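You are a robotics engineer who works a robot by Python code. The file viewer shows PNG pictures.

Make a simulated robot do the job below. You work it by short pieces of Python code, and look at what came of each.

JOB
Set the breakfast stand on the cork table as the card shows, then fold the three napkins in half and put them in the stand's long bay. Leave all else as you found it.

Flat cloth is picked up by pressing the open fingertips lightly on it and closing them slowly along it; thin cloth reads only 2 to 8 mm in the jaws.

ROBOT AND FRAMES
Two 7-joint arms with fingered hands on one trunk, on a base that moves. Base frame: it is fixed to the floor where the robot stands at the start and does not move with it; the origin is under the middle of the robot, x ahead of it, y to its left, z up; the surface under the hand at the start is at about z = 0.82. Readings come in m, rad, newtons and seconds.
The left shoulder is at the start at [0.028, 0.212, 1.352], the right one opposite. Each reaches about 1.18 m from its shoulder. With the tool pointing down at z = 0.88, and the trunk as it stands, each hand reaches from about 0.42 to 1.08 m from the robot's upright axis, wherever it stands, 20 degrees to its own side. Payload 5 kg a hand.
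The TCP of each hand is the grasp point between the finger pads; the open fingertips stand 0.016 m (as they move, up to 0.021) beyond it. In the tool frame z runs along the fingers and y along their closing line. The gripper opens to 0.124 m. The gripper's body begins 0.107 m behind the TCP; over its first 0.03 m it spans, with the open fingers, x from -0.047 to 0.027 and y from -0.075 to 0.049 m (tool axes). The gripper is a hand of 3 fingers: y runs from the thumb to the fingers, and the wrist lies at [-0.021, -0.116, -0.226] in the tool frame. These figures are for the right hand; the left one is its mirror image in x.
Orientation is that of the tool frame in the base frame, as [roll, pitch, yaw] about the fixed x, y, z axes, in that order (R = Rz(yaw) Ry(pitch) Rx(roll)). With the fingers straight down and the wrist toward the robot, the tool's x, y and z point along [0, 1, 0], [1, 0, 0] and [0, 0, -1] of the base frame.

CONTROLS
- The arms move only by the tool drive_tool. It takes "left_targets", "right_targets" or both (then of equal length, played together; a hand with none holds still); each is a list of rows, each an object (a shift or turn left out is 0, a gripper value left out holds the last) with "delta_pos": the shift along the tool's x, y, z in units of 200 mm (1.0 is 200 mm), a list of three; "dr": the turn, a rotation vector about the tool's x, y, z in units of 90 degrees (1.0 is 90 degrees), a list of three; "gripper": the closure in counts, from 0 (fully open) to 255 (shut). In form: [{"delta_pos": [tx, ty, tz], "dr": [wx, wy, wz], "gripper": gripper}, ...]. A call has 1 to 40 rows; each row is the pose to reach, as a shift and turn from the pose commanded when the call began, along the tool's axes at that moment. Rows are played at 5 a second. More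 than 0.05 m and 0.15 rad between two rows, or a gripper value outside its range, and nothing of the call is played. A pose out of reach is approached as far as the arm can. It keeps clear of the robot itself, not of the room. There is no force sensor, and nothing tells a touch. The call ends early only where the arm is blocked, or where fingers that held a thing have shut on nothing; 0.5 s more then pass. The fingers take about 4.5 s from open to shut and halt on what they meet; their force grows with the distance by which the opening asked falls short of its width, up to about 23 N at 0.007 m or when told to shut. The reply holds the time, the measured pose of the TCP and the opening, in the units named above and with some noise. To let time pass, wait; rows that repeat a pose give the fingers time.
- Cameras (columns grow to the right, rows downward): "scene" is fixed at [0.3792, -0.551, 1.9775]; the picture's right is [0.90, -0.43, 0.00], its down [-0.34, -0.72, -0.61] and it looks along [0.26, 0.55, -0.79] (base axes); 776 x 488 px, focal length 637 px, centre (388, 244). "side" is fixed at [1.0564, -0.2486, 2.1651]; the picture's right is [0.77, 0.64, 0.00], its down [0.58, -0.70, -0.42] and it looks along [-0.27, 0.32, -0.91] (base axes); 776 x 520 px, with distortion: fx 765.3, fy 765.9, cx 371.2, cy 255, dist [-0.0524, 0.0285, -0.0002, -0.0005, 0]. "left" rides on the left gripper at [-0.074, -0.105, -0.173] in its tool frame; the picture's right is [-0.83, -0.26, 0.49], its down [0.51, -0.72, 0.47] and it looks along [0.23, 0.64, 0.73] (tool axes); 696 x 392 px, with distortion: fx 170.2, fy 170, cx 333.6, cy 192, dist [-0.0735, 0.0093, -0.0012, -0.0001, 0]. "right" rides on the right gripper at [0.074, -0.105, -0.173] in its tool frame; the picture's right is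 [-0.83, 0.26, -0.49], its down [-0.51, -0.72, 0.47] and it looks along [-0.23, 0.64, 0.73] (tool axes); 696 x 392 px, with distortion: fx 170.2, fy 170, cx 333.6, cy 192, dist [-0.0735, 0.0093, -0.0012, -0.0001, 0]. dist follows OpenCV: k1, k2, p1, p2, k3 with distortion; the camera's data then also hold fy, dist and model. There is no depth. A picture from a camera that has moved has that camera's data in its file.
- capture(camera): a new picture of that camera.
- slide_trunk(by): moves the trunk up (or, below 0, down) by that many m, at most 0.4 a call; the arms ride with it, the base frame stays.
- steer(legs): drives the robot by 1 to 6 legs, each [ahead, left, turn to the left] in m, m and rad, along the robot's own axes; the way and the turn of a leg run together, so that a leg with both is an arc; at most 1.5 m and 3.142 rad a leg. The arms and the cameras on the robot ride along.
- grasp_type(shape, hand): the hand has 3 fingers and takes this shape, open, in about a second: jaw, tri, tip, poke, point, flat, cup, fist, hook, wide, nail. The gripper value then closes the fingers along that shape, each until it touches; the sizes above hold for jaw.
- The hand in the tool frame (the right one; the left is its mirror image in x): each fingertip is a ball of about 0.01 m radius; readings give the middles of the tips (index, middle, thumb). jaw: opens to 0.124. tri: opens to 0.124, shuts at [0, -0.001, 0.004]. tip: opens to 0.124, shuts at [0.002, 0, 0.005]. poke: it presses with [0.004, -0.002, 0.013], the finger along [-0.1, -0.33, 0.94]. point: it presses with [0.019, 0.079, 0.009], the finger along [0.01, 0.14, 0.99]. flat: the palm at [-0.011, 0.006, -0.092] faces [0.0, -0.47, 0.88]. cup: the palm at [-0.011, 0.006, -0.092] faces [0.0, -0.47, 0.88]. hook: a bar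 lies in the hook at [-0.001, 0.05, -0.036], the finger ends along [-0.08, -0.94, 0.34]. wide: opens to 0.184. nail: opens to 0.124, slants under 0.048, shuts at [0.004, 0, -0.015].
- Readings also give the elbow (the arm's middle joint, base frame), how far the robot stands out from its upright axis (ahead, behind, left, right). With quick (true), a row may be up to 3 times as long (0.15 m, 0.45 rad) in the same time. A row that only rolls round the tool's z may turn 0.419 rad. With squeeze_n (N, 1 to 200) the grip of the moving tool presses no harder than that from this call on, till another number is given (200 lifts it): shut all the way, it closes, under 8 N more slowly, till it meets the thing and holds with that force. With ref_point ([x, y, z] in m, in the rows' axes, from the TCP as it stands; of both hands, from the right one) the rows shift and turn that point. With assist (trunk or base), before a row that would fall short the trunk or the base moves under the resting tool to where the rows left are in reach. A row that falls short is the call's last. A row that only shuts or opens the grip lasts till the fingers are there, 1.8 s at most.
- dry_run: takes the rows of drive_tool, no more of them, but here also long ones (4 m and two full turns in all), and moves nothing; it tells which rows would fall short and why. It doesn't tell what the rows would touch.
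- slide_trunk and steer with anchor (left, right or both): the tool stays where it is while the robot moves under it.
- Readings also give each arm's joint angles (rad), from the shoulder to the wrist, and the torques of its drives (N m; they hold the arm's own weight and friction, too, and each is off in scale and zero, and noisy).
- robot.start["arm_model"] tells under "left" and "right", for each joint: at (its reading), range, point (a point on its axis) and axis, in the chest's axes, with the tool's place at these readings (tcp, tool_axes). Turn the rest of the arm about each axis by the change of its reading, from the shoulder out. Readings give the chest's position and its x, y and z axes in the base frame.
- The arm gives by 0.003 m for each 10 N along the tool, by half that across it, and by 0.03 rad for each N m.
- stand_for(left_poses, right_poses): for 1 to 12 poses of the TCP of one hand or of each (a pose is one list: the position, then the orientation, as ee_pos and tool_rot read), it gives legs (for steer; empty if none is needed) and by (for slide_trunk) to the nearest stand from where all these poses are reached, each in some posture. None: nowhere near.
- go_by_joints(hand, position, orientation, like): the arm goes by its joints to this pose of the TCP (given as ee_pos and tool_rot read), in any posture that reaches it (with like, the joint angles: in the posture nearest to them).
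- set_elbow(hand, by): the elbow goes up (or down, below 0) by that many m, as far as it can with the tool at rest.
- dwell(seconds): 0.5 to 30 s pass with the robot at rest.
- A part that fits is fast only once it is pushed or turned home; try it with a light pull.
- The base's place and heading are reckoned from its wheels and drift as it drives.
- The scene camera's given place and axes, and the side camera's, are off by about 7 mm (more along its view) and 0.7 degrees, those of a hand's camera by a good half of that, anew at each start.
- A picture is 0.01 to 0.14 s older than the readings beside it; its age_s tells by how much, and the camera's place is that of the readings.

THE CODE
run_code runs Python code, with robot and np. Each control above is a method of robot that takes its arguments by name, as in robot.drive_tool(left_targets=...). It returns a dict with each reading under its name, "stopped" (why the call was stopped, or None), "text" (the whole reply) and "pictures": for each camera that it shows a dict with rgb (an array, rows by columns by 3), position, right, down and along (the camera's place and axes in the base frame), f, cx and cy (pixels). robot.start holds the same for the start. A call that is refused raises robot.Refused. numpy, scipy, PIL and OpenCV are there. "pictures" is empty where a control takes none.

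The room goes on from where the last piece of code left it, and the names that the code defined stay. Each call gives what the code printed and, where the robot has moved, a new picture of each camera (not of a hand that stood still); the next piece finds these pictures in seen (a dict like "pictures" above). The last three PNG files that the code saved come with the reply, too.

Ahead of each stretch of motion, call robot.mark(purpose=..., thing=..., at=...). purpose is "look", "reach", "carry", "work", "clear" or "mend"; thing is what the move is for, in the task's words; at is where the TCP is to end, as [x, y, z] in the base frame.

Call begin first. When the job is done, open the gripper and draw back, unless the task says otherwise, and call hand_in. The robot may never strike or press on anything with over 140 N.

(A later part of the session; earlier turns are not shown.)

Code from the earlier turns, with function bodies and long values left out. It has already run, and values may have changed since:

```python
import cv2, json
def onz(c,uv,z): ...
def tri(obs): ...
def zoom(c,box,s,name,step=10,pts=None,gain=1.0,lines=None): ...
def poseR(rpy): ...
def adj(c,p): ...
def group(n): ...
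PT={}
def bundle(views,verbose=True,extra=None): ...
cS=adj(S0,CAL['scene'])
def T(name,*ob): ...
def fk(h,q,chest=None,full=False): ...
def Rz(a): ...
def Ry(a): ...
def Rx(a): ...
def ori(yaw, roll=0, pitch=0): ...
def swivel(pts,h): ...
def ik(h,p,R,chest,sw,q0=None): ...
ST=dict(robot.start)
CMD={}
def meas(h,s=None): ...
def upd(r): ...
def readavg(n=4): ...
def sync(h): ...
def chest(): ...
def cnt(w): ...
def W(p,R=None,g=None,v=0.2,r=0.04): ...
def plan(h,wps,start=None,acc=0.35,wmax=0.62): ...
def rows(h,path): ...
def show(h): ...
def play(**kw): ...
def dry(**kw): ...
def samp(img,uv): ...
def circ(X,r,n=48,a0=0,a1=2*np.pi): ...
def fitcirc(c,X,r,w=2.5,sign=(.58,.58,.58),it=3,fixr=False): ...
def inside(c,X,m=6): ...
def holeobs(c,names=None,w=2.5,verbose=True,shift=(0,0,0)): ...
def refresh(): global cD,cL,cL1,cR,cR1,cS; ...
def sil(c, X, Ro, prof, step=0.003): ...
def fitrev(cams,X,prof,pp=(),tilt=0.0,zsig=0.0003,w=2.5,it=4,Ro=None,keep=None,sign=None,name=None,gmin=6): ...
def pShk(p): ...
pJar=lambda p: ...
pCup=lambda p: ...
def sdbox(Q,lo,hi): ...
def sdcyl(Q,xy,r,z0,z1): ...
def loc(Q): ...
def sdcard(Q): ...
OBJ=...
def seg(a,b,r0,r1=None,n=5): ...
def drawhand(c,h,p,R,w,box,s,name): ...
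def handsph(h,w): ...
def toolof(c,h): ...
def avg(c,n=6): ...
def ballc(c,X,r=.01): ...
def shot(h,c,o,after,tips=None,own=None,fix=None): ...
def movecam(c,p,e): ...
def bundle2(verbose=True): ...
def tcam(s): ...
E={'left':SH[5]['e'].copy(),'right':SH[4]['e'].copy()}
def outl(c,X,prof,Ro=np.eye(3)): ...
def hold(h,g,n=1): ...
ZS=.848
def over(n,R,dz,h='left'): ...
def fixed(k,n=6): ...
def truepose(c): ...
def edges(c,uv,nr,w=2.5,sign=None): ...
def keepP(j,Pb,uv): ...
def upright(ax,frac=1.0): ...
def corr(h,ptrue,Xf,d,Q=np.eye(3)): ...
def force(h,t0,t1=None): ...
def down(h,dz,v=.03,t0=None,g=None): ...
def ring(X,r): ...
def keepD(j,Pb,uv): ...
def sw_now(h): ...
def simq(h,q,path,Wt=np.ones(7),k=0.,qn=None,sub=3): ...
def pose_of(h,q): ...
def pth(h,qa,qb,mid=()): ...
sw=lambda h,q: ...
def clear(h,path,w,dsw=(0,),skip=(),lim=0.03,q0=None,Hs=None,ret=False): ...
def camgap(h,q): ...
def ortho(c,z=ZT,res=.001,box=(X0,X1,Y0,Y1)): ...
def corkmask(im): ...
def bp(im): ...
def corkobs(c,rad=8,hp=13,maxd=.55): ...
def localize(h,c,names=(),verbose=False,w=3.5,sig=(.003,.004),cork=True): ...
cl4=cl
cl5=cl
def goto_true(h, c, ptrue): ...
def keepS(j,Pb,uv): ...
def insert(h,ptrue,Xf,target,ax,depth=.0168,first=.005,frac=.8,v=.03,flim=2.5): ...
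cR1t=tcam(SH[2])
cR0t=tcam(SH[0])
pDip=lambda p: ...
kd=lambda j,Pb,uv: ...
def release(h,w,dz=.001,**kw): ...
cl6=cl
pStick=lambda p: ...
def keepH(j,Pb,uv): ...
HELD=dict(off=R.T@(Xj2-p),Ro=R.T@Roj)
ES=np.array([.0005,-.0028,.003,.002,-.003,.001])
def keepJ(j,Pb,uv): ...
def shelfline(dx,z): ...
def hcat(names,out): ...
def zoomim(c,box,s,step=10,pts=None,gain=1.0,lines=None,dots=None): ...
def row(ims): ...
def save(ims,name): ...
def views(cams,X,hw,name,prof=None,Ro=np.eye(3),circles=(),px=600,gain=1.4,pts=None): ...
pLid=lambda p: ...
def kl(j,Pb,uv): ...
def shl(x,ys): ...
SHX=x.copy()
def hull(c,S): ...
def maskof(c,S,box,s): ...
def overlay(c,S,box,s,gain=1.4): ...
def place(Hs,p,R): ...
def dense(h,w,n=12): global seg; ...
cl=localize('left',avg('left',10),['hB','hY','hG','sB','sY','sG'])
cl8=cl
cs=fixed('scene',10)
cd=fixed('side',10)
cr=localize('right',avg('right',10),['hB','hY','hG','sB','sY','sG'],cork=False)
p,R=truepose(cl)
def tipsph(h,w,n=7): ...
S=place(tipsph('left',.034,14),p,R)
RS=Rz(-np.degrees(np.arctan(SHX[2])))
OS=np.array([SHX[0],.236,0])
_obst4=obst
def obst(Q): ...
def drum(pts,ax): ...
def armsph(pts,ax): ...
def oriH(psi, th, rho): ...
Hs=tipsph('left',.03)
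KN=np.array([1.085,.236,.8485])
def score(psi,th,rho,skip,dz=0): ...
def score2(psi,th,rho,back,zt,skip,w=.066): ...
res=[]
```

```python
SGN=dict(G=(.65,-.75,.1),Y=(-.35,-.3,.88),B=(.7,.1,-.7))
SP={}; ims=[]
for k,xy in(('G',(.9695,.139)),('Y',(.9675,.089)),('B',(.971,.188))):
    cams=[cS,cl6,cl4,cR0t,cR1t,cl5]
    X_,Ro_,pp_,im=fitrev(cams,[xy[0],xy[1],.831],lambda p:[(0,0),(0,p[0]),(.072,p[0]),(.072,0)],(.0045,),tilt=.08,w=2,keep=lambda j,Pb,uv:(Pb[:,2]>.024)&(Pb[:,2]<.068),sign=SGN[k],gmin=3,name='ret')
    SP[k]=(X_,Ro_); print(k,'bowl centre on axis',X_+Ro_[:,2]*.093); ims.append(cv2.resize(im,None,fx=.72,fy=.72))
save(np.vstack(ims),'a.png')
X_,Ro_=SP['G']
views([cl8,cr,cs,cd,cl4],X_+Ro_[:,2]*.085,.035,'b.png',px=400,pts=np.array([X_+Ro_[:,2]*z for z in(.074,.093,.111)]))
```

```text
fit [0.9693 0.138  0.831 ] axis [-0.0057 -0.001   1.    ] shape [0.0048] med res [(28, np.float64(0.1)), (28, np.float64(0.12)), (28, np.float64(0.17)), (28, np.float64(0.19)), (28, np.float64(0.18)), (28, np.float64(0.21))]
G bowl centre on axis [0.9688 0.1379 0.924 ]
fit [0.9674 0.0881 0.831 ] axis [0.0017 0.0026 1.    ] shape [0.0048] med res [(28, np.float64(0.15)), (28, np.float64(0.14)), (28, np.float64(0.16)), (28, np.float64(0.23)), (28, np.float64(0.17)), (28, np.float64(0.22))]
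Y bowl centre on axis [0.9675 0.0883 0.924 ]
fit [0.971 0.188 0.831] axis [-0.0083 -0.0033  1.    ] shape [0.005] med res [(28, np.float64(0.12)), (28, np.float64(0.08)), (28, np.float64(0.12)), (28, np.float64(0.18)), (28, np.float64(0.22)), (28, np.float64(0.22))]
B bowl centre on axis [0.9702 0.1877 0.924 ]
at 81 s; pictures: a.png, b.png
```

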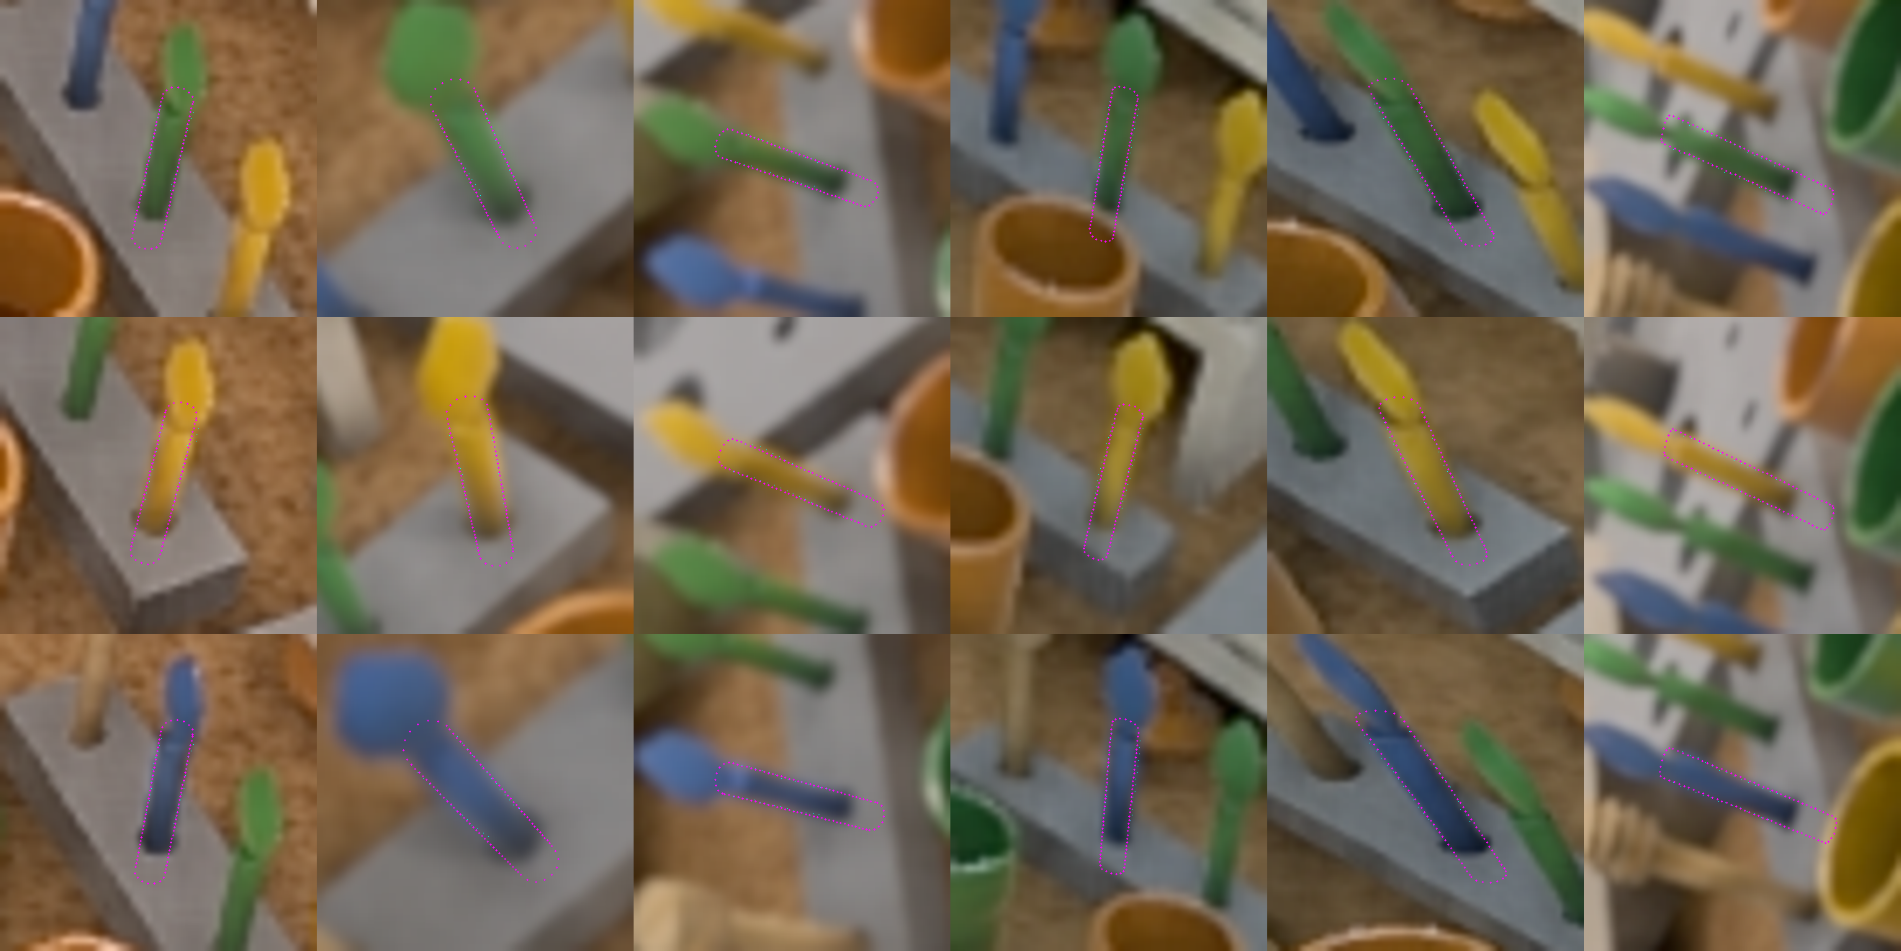

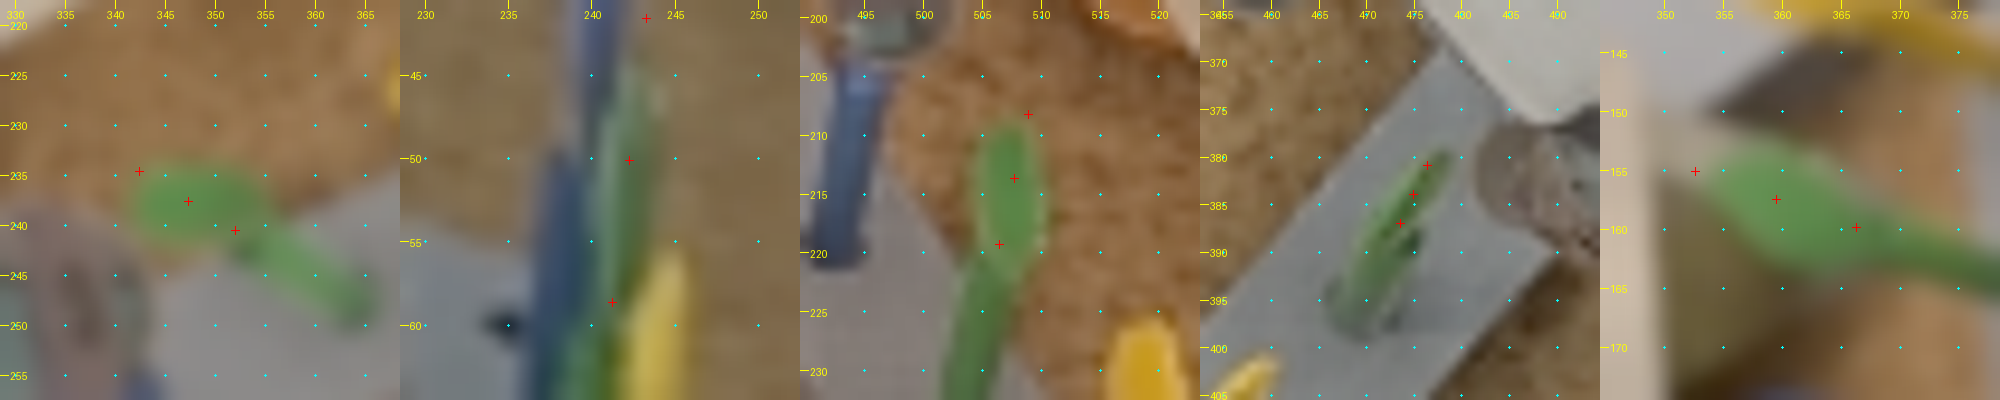

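```python
def bowl(k): X_,Ro_=SP[k]; return X_+Ro_[:,2]*.088
for k in 'GYB': OBJ['sp'+k]=[*bowl(k)[:2],.011,.937]
E['left']=cl['e'].copy(); RSP=ori(-2)
def sync_rot(h):
    CMD[h]=meas(h)
sync('left')
GT=bowl('G')-RSP@[-.001,0,.0048]; G=goto_true('left',cl,GT)
pL=plan('left',[W(G+[0,0,.035],RSP,cnt(.028),v=.1,r=.01),W(G,g=cnt(.028),v=.05)])
clear('left',pL,.03,Hs=tipsph('left',.03),lim=.03)
r=play(left=pL)
cl=localize('left',avg('left',10),['hB','hY','hG','sB','sY','sG']); p,R=truepose(cl); print(p,GT,(GT-p)*1000); cs=fixed('scene'); cd=fixed('side'); cr=localize('right',avg('right',10),['hB','hY','hG','sB','sY','sG'],cork=False); tp=cl['tips']@R.T+p
views([cl,cs,cr,cd],bowl('G'),.05,'a.png',pts=np.vstack([tp[[0,2]],bowl('G')]),px=500)
```

```text
left rows 7 sw 34..35 end 35 q [ 0.58  0.53 -0.24  1.89  0.44 -1.43  0.33] limit margin 0.41 (j6) cam-forearm 0.101 [('hand:spG', 0.005, 4), ('hand:shelf', 0.013, 6), ('hand:card', 0.017, 6), ('hand:spB', 0.021, 6)]
left pos [0.9675 0.142  0.9212] err mm [ 0.1 -0.   0.2] rot err [-0.001 -0.     0.007] w 0.0295 elbow [0.4708, 0.308, 0.9719] q [0.576, 0.534, -0.243, 1.888, 0.433, -1.433, 0.34] t 82.9
left e [ 0.0016 -0.0031  0.0031  0.0042 -0.0049  0.0017] holes 6 [0.2  0.17 0.24 0.25 0.25 0.2 ] cork 145 0.19
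[0.9694 0.1385 0.9242] [0.9688 0.1389 0.9238] [-0.5126  0.391  -0.4478]
right e [-0.0041  0.0062  0.0001  0.0024  0.0009 -0.0038] holes 6 [0.05 0.02 0.09 0.07 0.11 0.03] cork 0
at 83 s; pictures: scene, left, side, a.png
```

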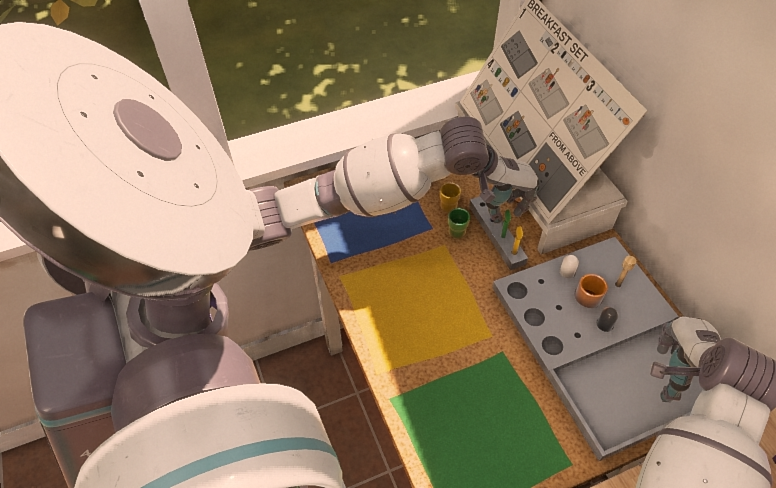

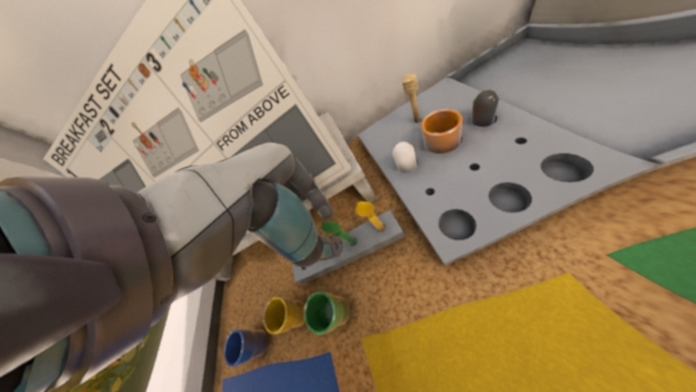

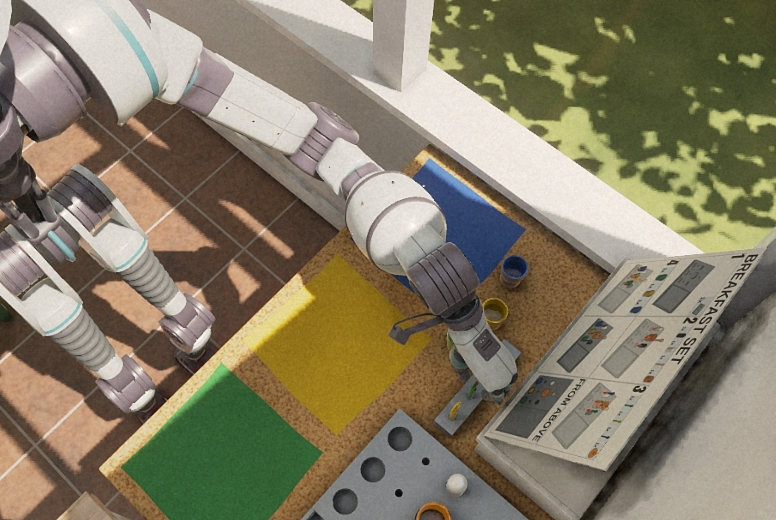

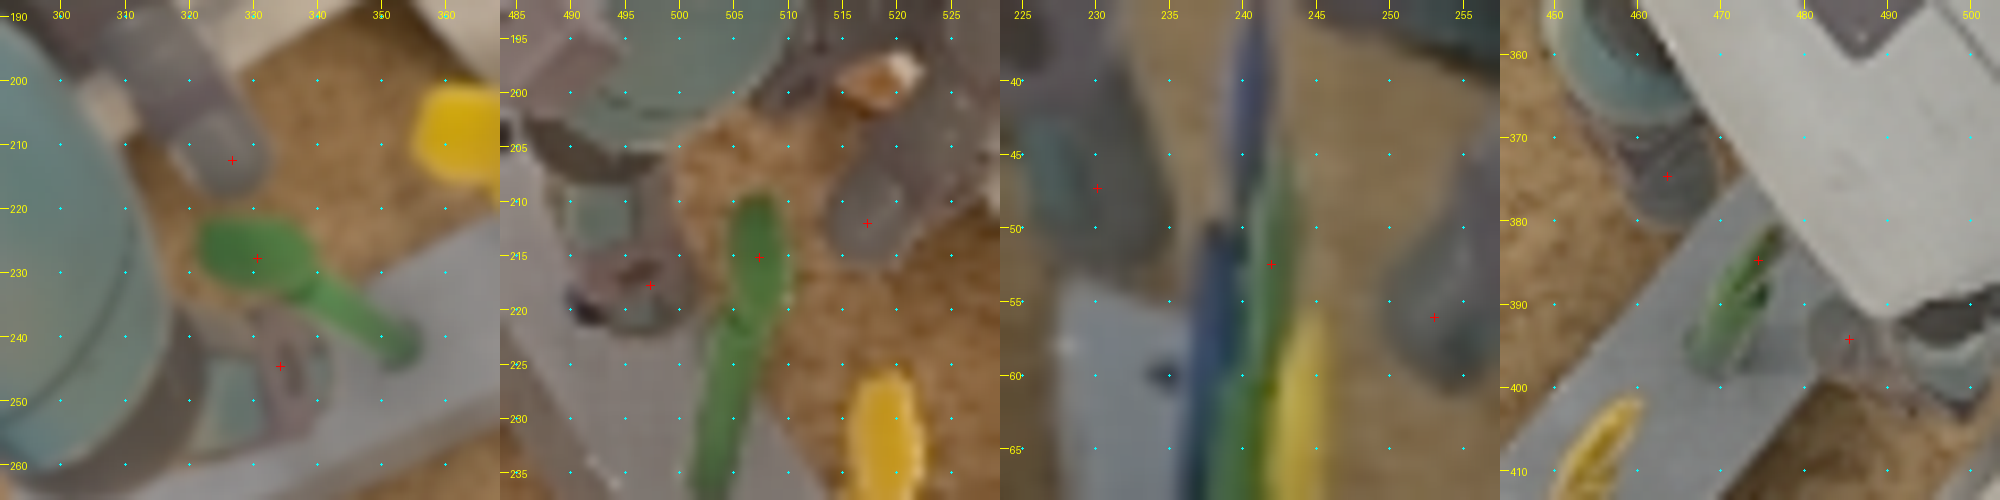

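```python
E['left']=cl['e'].copy(); t0=ST['left_joint torques']
r=play(left=hold('left',255,2),squeeze_n=8); print(force('left',t0),ST['left_fingertips'])
cl=localize('left',avg('left',10),['hB','hY','hG','sB','sY','sG']); p,R=truepose(cl); cs=fixed('scene'); cd=fixed('side'); cr=localize('right',avg('right',10),['hB','hY','hG','sB','sY','sG'],cork=False); tp=cl['tips']@R.T+p; print(tp-bowl('G'))
X_,Ro_=SP['G']
views([cl,cs,cr,cd],bowl('G')-[0,0,.03],.06,'a.png',(X_,[(0,0),(0,.0048),(.072,.0048),(.072,0)]),Ro_,pts=np.vstack([tp[[0,2]],bowl('G')]),px=500)
```

```text
left pos [0.9674 0.1421 0.9212] err mm [0.  0.1 0.2] rot err [-0.001 -0.002  0.007] w 0.0052 elbow [0.4699, 0.3079, 0.9719] q [0.576, 0.534, -0.243, 1.89, 0.433, -1.433, 0.342] t 85.2
[0.3 0.1 0.1] [[-0.0029, 0.009, 0.0045], [0.0129, -0.0041, -0.0644], [-0.0006, -0.0125, 0.0034]]
left e [ 0.0017 -0.003   0.0031  0.0044 -0.0045  0.0016] holes 6 [0.22 0.17 0.21 0.25 0.25 0.21] cork 147 0.18
right e [-0.0041  0.0063 -0.      0.0024  0.0008 -0.0038] holes 6 [0.03 0.03 0.09 0.06 0.11 0.03] cork 0 
[[ 0.0094 -0.0024  0.0008]
 [-0.0036  0.0136  0.0696]
 [-0.012   0.0004  0.0018]]
at 85 s; pictures: scene, left, side, a.png
```

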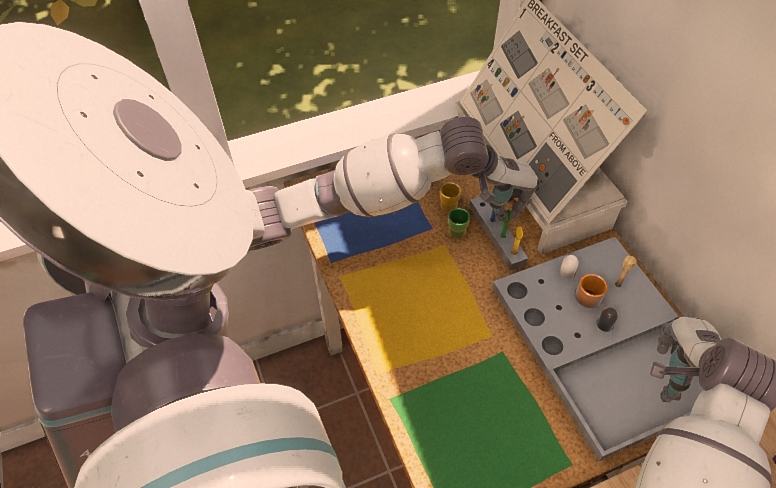

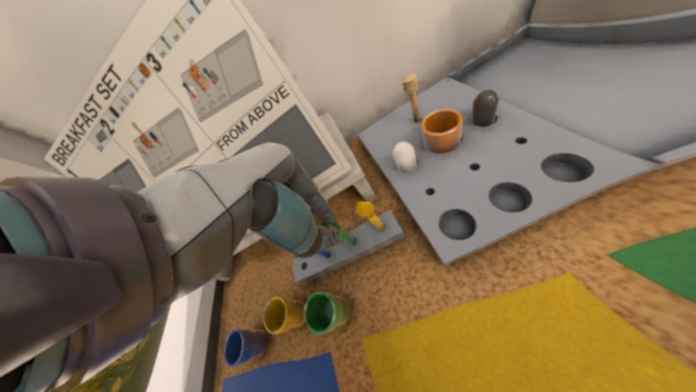

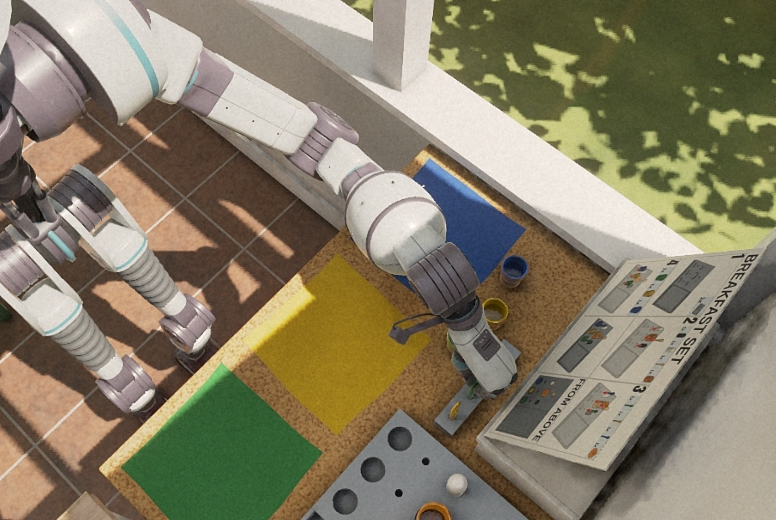

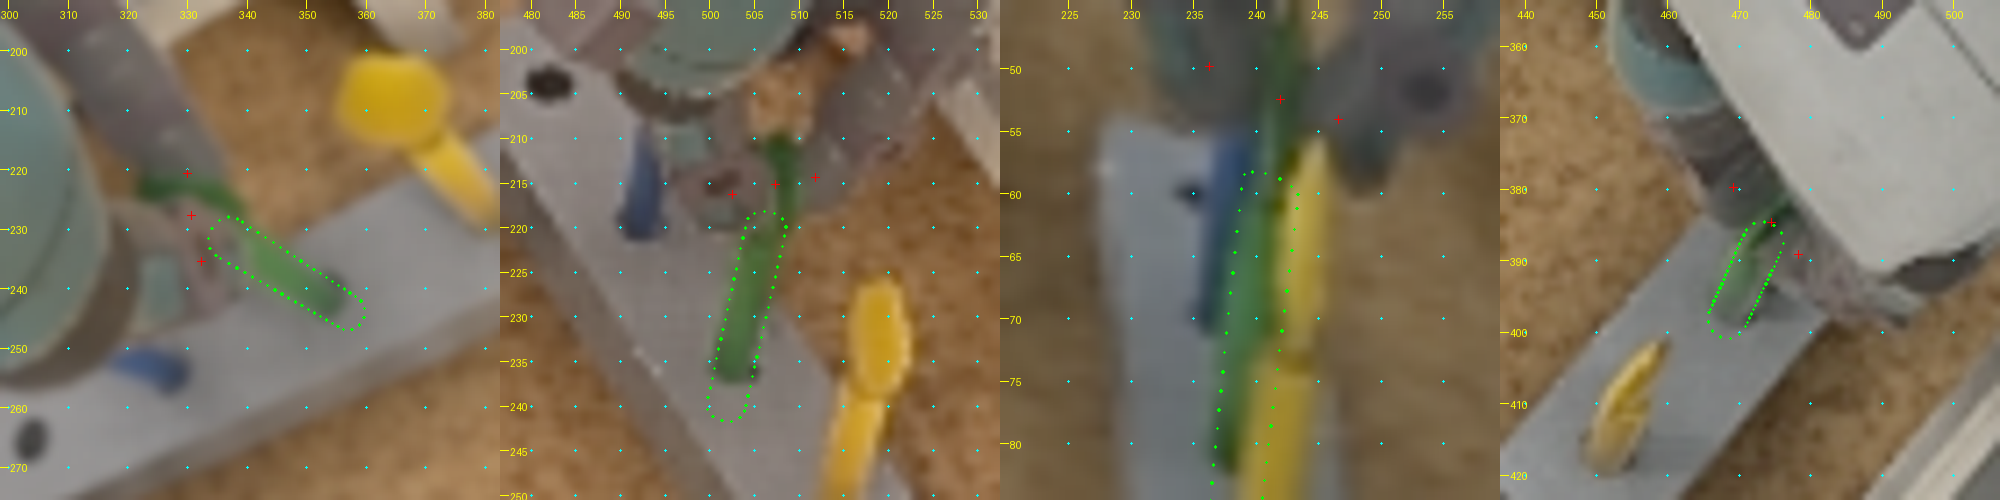

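```python
def spoon_carry(k,p,R):
    global HELD
    X_,Ro_=SP[k]; HELD=dict(off=R.T@(X_-p),Ro=R.T@Ro_); OBJ.pop('sp'+k,None)
    p0,R0_=CMD['left']; dcm=meas('left')[0]-p0; n='s'+k
    H1=np.array([*PT[n][:2],ZS+.009])-R@HELD['off']-np.array([.0008,-.003,.003])-dcm
    pL=plan('left',[W(p0+[0,0,.025],v=.05,r=.004),W(p0+[-.006,0,.055],v=.12,r=.02),W([.928,p0[1]-.05,.985],v=.16,r=.03),W([.935,H1[1]+.05,.985],r=.04),W(H1+[0,0,.03],v=.14,r=.02),W(H1,v=.06)])
    q,best=clear('left',pL,.005,Hs=tipsph('left',.005),lim=.035,ret=True); assert min(v[0] for v in best.values())>.008
    robot.mark(purpose='carry',thing={'G':'green','Y':'yellow','B':'blue'}[k]+' spoon',at=H1.tolist())
    return play(left=pL)
def spoon_look(k,hl,hr):
    global cl,cr,cs,cd,p,R
    E['left']=ES.copy()
    cl=localize('left',avg('left',10),hl,cork=False); cr=localize('right',avg('right',10),hr,cork=False); cs=fixed('scene',10); cd=fixed('side',10)
    p,R=truepose(cl); X=p+R@HELD['off']; Ro=R@HELD['Ro']; print('expected foot',X)
    views([cl,cr,cs],X+[0,0,.04],.065,'a.png',(X,[(0,0),(0,.0048),(.072,.0048),(.072,0)]),Ro,circles=[(PT['s'+k],.0065)])
    return X,Ro
r=spoon_carry('G',p,R)
X,Ro=spoon_look('G',['hB','hY','hG','sB','sY'],['hB','hY','hG','sB'])
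```

```text
left rows 16 sw 26..35 end 26 q [ 0.77  0.19 -0.6   1.84  0.12 -1.62  0.6 ] limit margin 0.29 (j6) cam-forearm 0.101 [('hand:shelf', 0.025, 0), ('hand:card', 0.026, 0), ('hand:spB', 0.026, 0), ('hand:spY', 0.031, 1)]
left pos [ 0.9755 -0.1368  0.9473] err mm [1.2 0.4 0.2] rot err [-0.003 -0.005  0.   ] w 0.0052 elbow [0.574, 0.1601, 0.969] q [0.796, 0.229, -0.639, 1.838, 0.148, -1.613, 0.644] t 88.9
left e [ 0.0007 -0.0027  0.0038  0.0024 -0.0035  0.0007] holes 5 [0.04 0.02 0.07 0.03 0.11] cork 0 
right e [-0.0042  0.0066 -0.0005  0.003  -0.0001 -0.0037] holes 3 [0.01 0.04 0.04] cork 0 
expected foot [ 0.9767 -0.1407  0.8579]
at 89 s; pictures: scene, left, side, a.png
```

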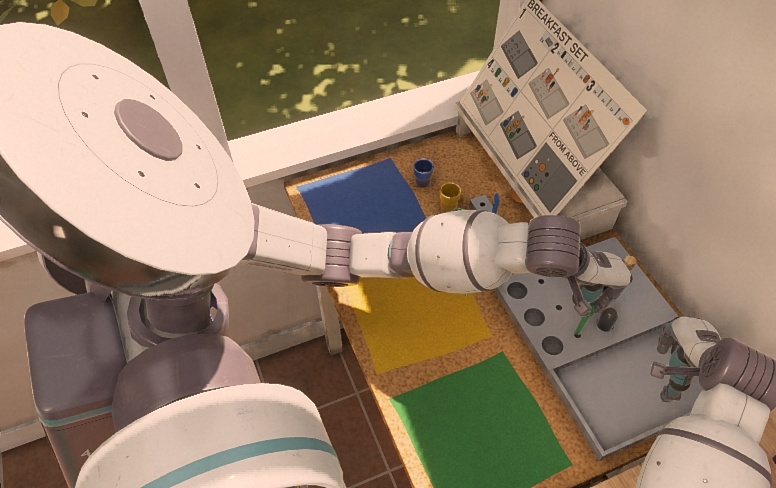

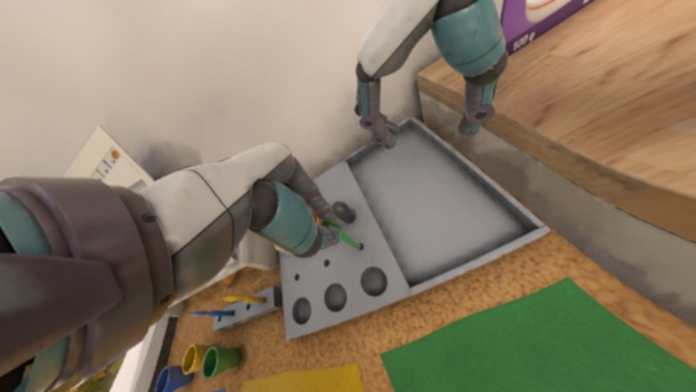

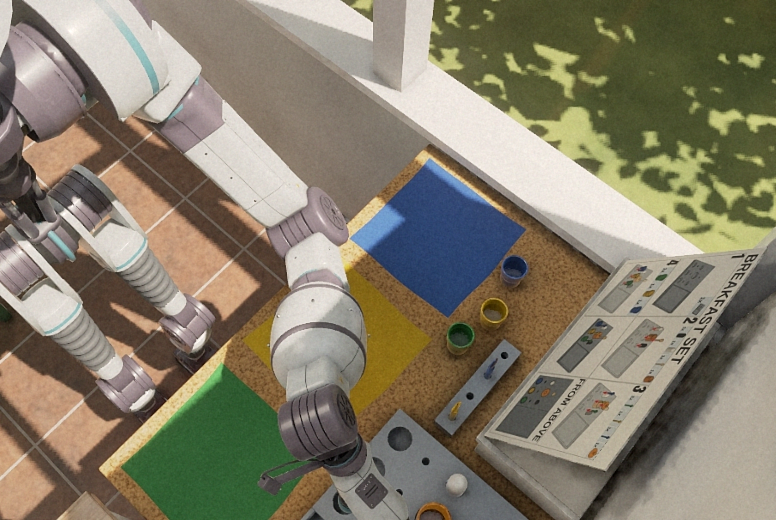

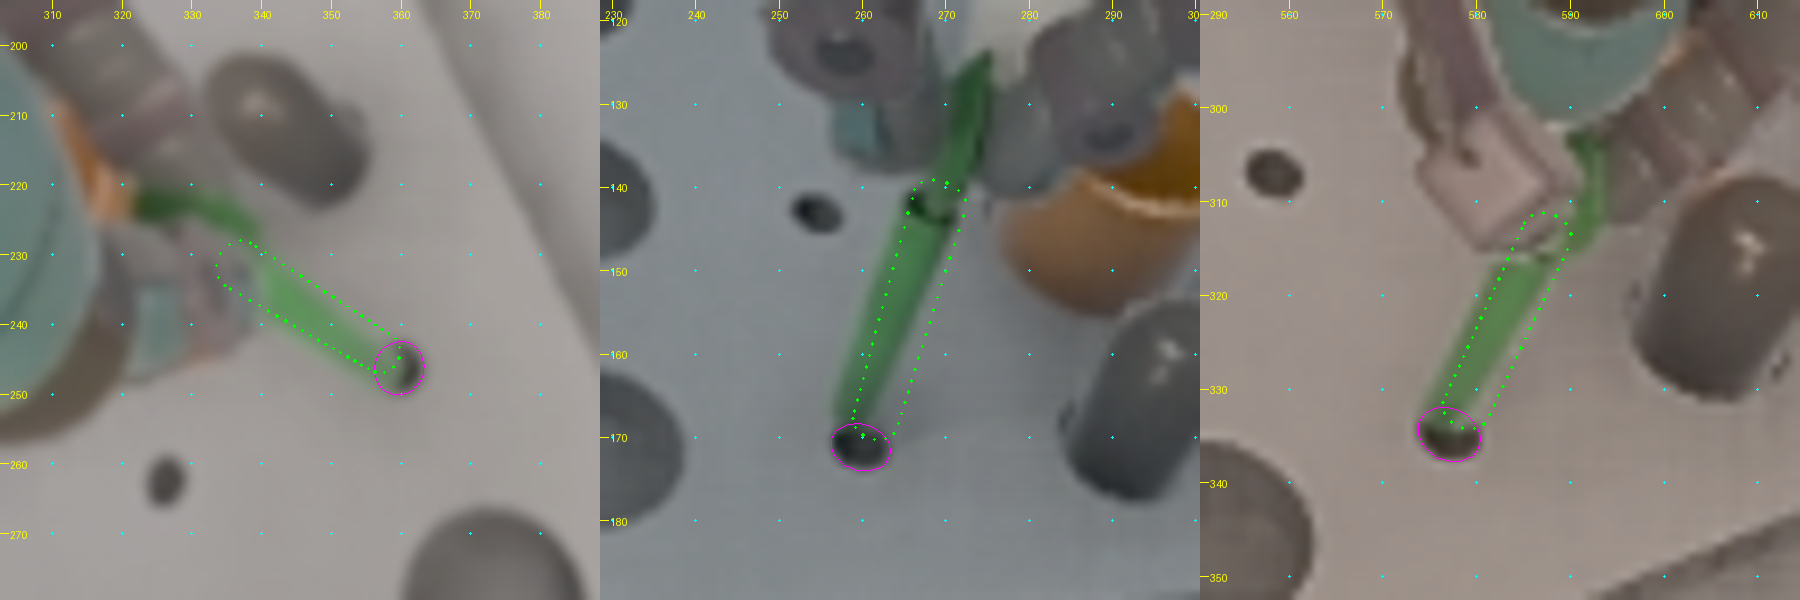

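```python
E['right']=np.array([-.0041,.0063,0,.0024,.0008,-.0038])
cr=localize('right',avg('right',10),['hB','hY','hG','sB','sY'],cork=False,sig=(.0005,.001))
pH=[(0,0),(0,.0047),(.072,.0047),(.072,0)]
def spoon_fit(k,X,Ro,keep,cams):
    Xf,Rf,_=fitrev(cams,X,pH,Ro=Ro,tilt=.08,zsig=.002,w=3,it=5,keep=keep,sign=SGN[k],name='a.png',gmin=3)
    print('offset',((PT['s'+k]-Xf)*1000).round(1)); return Xf,Rf
Xf,Rf=spoon_fit('G',X+[-.002,0,.001],Ro,lambda j,Pb,uv:(Pb[:,2]>.002)&(Pb[:,2]<.062)&[uv[:,0]>343,uv[:,1]>146,uv[:,1]>318][j],[cl,cr,cs])
```

```text
right e [-0.0041  0.0063 -0.      0.0023  0.0008 -0.0038] holes 4 [0.03 0.02 0.07 0.09] cork 0 
fit [ 0.9707 -0.1405  0.8589] axis [ 0.0517 -0.0082  0.9986] shape [] med res [(33, np.float64(0.17)), (37, np.float64(0.15)), (35, np.float64(0.14))]
offset [  4.5  -0.2 -10.8]
at 89 s; pictures: a.png
```

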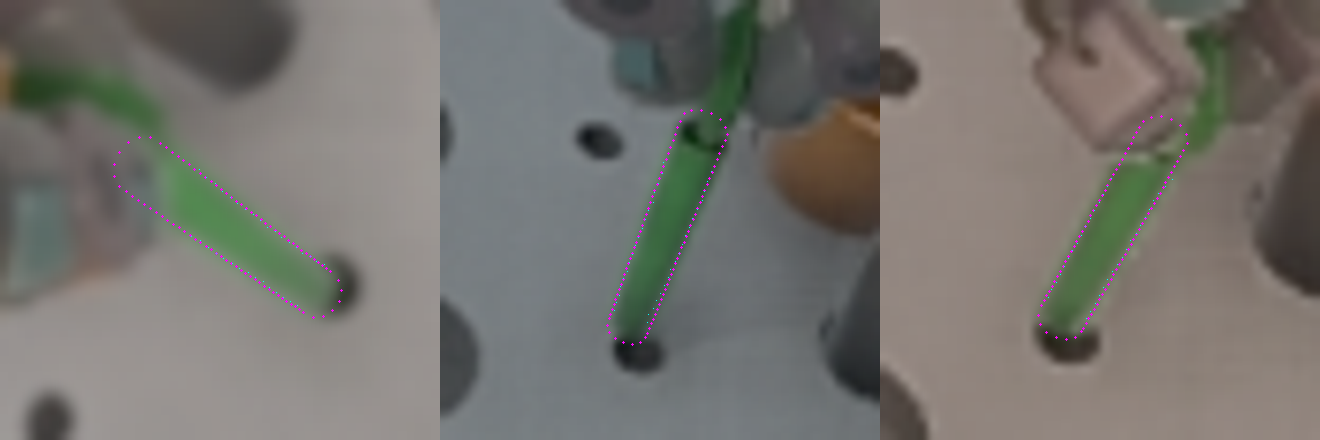

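```python
def enter(h,ptrue,Xf,target,ax,first=.006,frac=.9):
    global t0
    t0=ST[h+'_joint torques']; d=np.array(target)-Xf; up=-d[2]
    p1,R1_=corr(h,ptrue,Xf,[d[0],d[1],-max(up-.005,0)],upright(ax,frac)); zrim=p1[2]-min(up,.005)
    play(**{h:plan(h,[W(p1,R1_,v=.035,r=.002),W([p1[0],p1[1],zrim-first],v=.022)])}); F=force(h,t0); print('   F at entry',F); return F
def spoon_check(k,z,hl,hr):
    global cl,cr,cs
    cl=localize('left',avg('left',8),hl,cork=False); cr=localize('right',avg('right',8),hr,cork=False,sig=(.0005,.001)); cs=fixed('scene')
    Xn=np.array([*PT['s'+k][:2],z]); views([cl,cr,cs],Xn+[0,0,.04],.06,'a.png',(Xn,pH),circles=[(PT['s'+k],.0065)])
F=enter('left',p,Xf,PT['sG'],Rf[:,2])
spoon_check('G',.842,['hB','hY','hG','sB','sY'],['hB','hY','hG','sB','sY'])
```

```text
left pos [ 0.9761 -0.1364  0.9311] err mm [1.6 0.4 0.7] rot err [-0.003 -0.004  0.001] w 0.0052 elbow [0.5591, 0.1658, 0.9599] q [0.759, 0.243, -0.649, 1.845, 0.11, -1.543, 0.658] t 90.3
   F at entry [-0.8  0.2  0.9]
left e [ 0.0006 -0.0026  0.0039  0.0025 -0.0037  0.0011] holes 5 [0.06 0.02 0.03 0.1  0.02] cork 0 
right e [-0.0041  0.0063 -0.      0.0024  0.0008 -0.0038] holes 3 [0.02 0.01 0.04] cork 0
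at 90 s; pictures: scene, left, side, a.png
```

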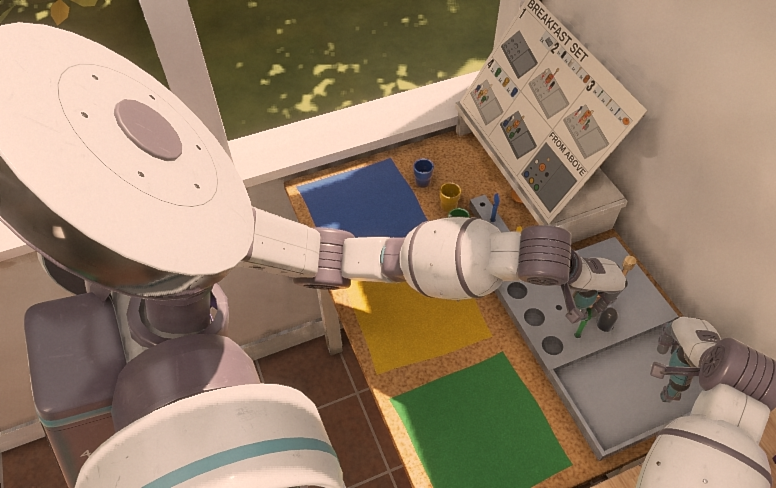

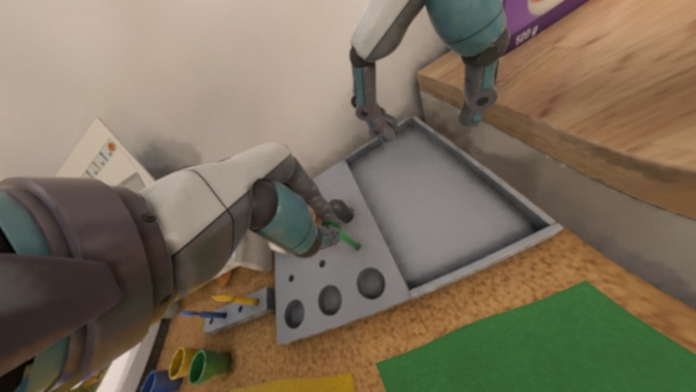

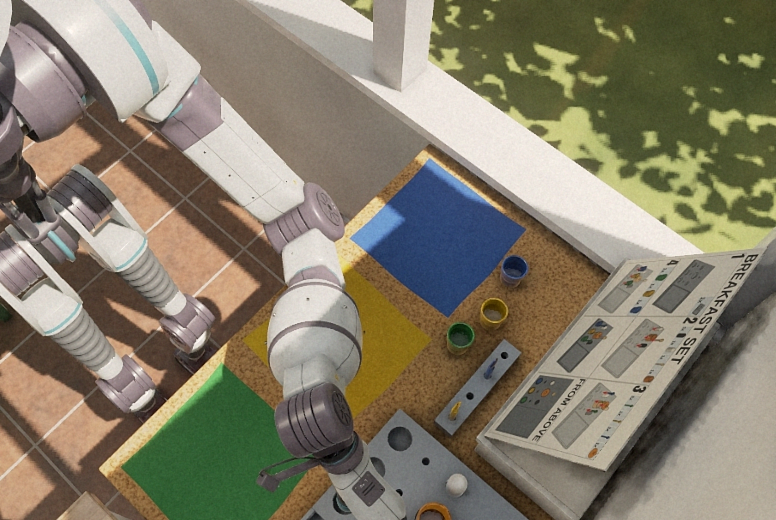

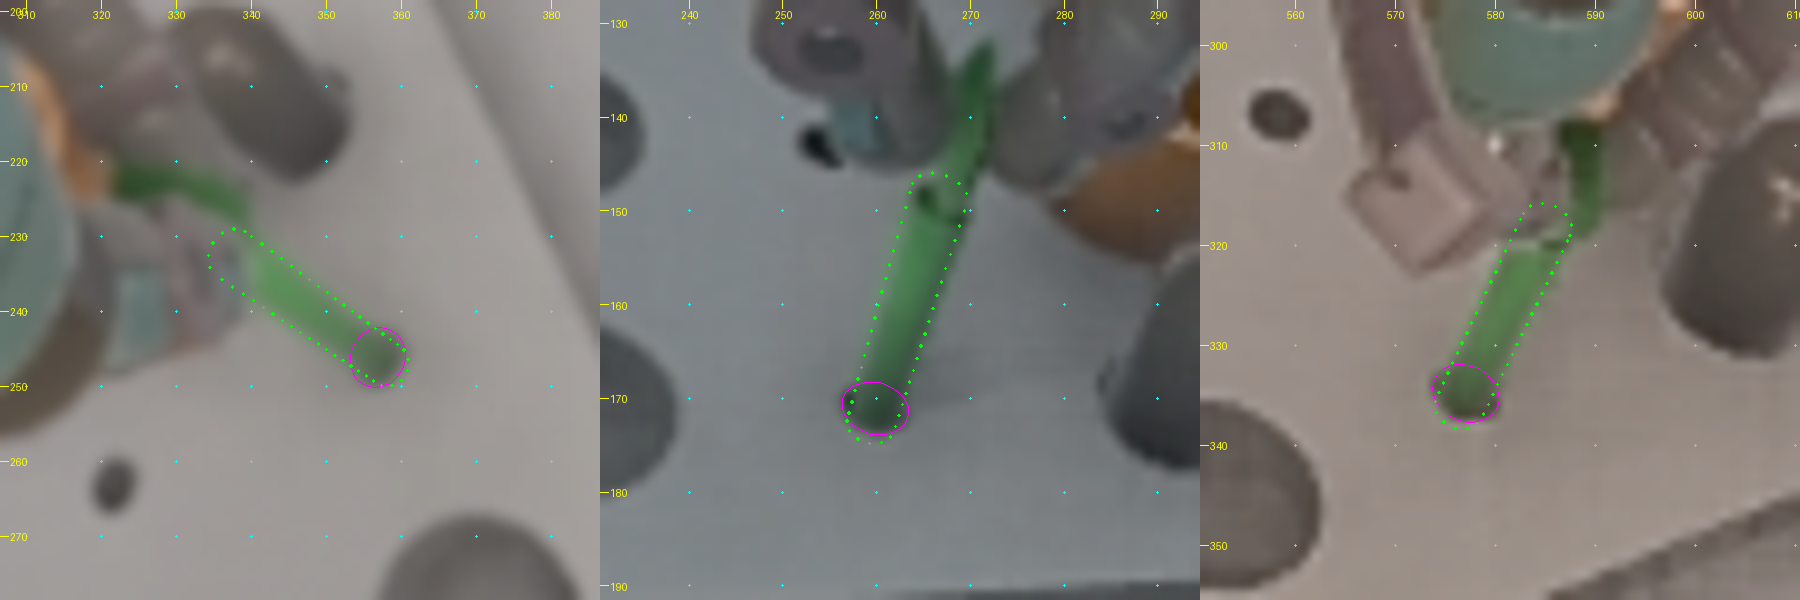

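```python
def bottom(h,dz,lim=1.6,step=.002,nmax=3):
    F=down(h,dz,t0=t0); n=0
    while F[2]<lim and n<nmax: F=down(h,step,t0=t0); n+=1
    return F
NAME={'G':'green','Y':'yellow','B':'blue'}
def spoon_next(kdone,k):
    global cl,p,R,cs,cr,GT
    robot.mark(purpose='clear',thing=NAME[kdone]+' spoon',at=(CMD['left'][0]+[0,0,.04]).tolist())
    release('left',.028); OBJ['sp'+kdone]=[*PT['s'+kdone][:2],.011,.937]; sync('left'); p0=CMD['left'][0]
    GT=bowl(k)-RSP@[-.001,-.0005,.0048]; G=GT-np.array([.0017,-.003,.0031])
    pL=plan('left',[W(p0+[0,0,.03],v=.08,r=.008),W(p0+[-.003,.01,.06],r=.03),W(G+[-.003,-.01,.062],RSP,r=.03),W(G+[0,0,.03],v=.1,r=.008),W(G,v=.05)])
    q,best=clear('left',pL,.028,Hs=tipsph('left',.028),lim=.03,ret=True); assert min(v[0] for v in best.values())>.002
    robot.mark(purpose='reach',thing=NAME[k]+' spoon',at=G.tolist())
    play(left=pL); E['left']=np.array([.0017,-.003,.0031,.004,-.0045,.0016])
    cl=localize('left',avg('left',10),['hB','hY','hG']); p,R=truepose(cl); print(p,GT,((GT-p)*1000).round(1)); cs=fixed('scene'); tp=cl['tips']@R.T+p
    views([cl,cs],bowl(k),.05,'a.png',pts=np.vstack([tp[[0,2]],bowl(k)]),px=500)
F=bottom('left',.012)
spoon_next('G','Y')
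```

```text
left pos [ 0.976  -0.1365  0.919 ] err mm [1.5 0.3 0.6] rot err [-0.003 -0.004  0.001] w 0.0056 elbow [0.5539, 0.166, 0.9559] q [0.747, 0.243, -0.653, 1.833, 0.101, -1.52, 0.66] t 91.2
   F [ 0.1 -0.1  0.1] [[-0.0033, 0.0089, 0.0045], [0.0133, -0.002, -0.0715], [-0.0006, -0.0125, 0.0034]]
left pos [ 0.9759 -0.1365  0.9186] err mm [1.4 0.3 2.2] rot err [-0.003 -0.006  0.001] w 0.0057 elbow [0.553, 0.1672, 0.956] q [0.745, 0.244, -0.653, 1.831, 0.101, -1.517, 0.66] t 91.6
   F [-0.4 -0.2  3.9] [[-0.0033, 0.0089, 0.0045], [0.0133, -0.002, -0.0715], [-0.0006, -0.0125, 0.0034]]
left pos [ 0.9758 -0.1362  0.9172] err mm [ 1.3  0.6 -0.2] rot err [-0.003 -0.004  0.001] w 0.0281 elbow [0.553, 0.1672, 0.956] q [0.745, 0.244, -0.653, 1.831, 0.099, -1.517, 0.66] t 93.5
left rows 15 sw 29..38 end 38 q [ 0.62  0.54 -0.37  1.91  0.4  -1.44  0.45] limit margin 0.38 (j6) cam-forearm 0.108 [('hand:spG', 0.003, 1), ('hand:spY', 0.004, 12), ('hand:shelf', 0.014, 14), ('hand:card', 0.017, 14), ('hand:pep', 0.024, 0)]
left pos [0.9658 0.0919 0.922 ] err mm [-0.5 -0.4  1.3] rot err [ 0.005  0.    -0.002] w 0.0279 elbow [0.488, 0.3078, 0.98] q [0.627, 0.543, -0.375, 1.909, 0.405, -1.445, 0.454] t 96.9
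left e [ 0.001  -0.0031  0.0033  0.0027 -0.0087  0.0015] holes 3 [0.2  0.17 0.24] cork 137 0.15
[0.9671 0.0886 0.925 ] [0.968  0.0893 0.9238] [ 1.   0.7 -1.2]
at 97 s; pictures: scene, left, side, a.png
```

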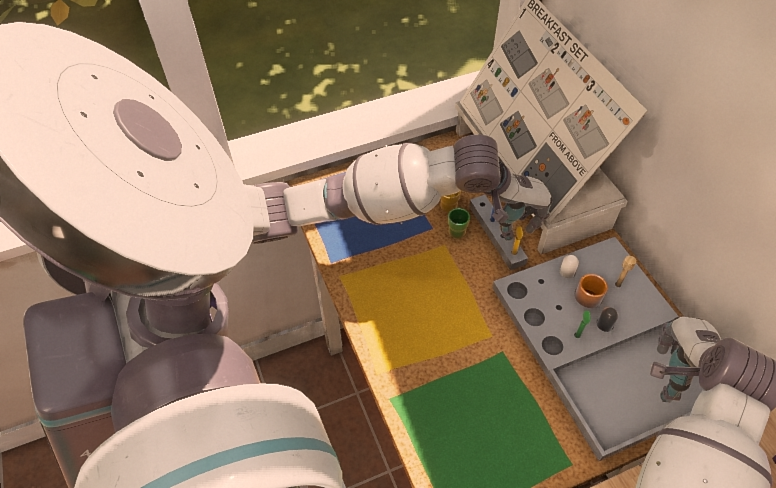

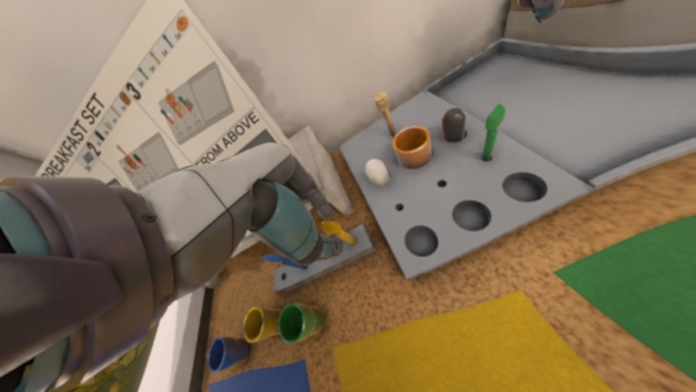

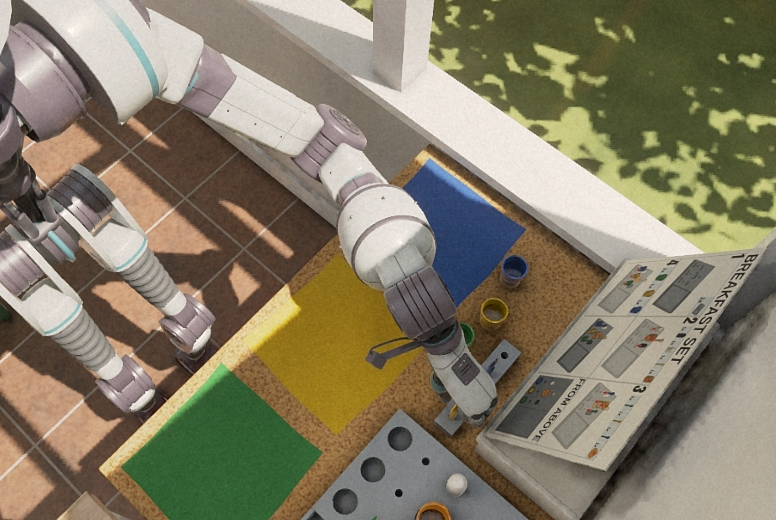

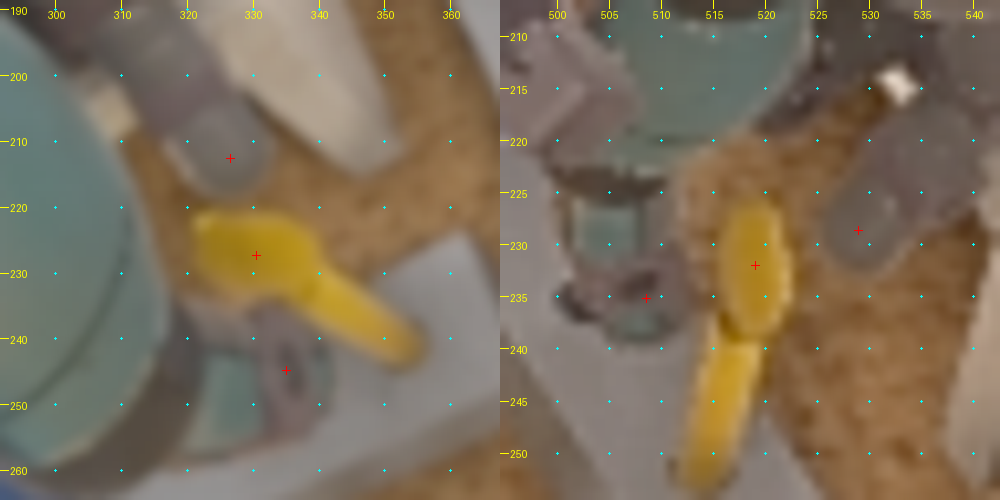

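```python
def spoon_pick_carry(k):
    global HELD,cl,p,R
    E['left']=cl['e'].copy(); G=goto_true('left',cl,GT); R0_=CMD['left'][1]
    play(left=[(G,R0_,None),(G,R0_,255),(G,R0_,255)],squeeze_n=8); print(ST['left_fingertips'])
    assert .002<ST['left_gripper_width']<.009
    cl=localize('left',avg('left',8),['hB','hY','hG']); p,R=truepose(cl)
    X_,Ro_=SP[k]; ax=np.array([.05,-.006,1]); ax/=np.linalg.norm(ax); Q=upright(ax)
    HELD=dict(off=R.T@(bowl(k)+[-.001,0,0]-.088*ax-p),Ro=R.T@Q.T); OBJ.pop('sp'+k,None)
    p0,R0_=CMD['left']; dcm=meas('left')[0]-p0; n='s'+k; Rp=Q@R0_
    H1=np.array([*PT[n][:2],ZS+.008])-Q@R@HELD['off']-np.array([.0007,-.0028,.0036])-dcm-[.001,0,0]
    pL=plan('left',[W(p0+[0,0,.025],v=.05,r=.004),W(p0+[-.003,-.004,.06],v=.12,r=.025),W(H1+[-.002,.01,.035],Rp,v=.15,r=.025),W(H1,v=.06)])
    q,best=clear('left',pL,.005,Hs=tipsph('left',.005),lim=.035,ret=True); assert min(v[0] for v in best.values())>.008
    robot.mark(purpose='carry',thing=NAME[k]+' spoon',at=H1.tolist())
    return play(left=pL)
r=spoon_pick_carry('Y')
X,Ro=spoon_look('Y',['hB','hY','hG','sB'],['hB','hY','hG','sB'])
```

```text
left pos [0.9663 0.0928 0.9207] err mm [-1.  -0.1  1.2] rot err [ 0.005  0.    -0.002] w 0.0027 elbow [0.488, 0.3091, 0.9801] q [0.625, 0.545, -0.374, 1.908, 0.405, -1.442, 0.454] t 99.2
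[[-0.0032, 0.0108, 0.0055], [0.0119, -0.0049, -0.0655], [0.0005, -0.0107, 0.0026]]
left e [ 0.0011 -0.003   0.0035  0.0028 -0.0089  0.0014] holes 3 [0.21 0.18 0.28] cork 141 0.15
left rows 13 sw 32..38 end 32 q [ 0.74  0.34 -0.57  1.9   0.2  -1.54  0.6 ] limit margin 0.41 (j6) cam-forearm 0.109 [('hand:shelf', 0.023, 0), ('hand:card', 0.025, 0)]
left pos [ 0.9767 -0.067   0.9445] err mm [-0.6 -0.4  0.1] rot err [ 0.004 -0.001  0.001] w 0.002 elbow [0.5461, 0.212, 0.965] q [0.737, 0.335, -0.567, 1.901, 0.188, -1.541, 0.6] t 102.3
left e [ 0.0009 -0.003   0.004   0.0019 -0.0031  0.0017] holes 4 [0.02 0.02 0.03 0.03] cork 0 
right e [-0.0041  0.0064 -0.0002  0.0023  0.0012 -0.004 ] holes 4 [0.07 0.07 0.03 0.05] cork 0 
expected foot [ 0.9766 -0.0718  0.8552]
at 102 s; pictures: scene, left, side, a.png
```

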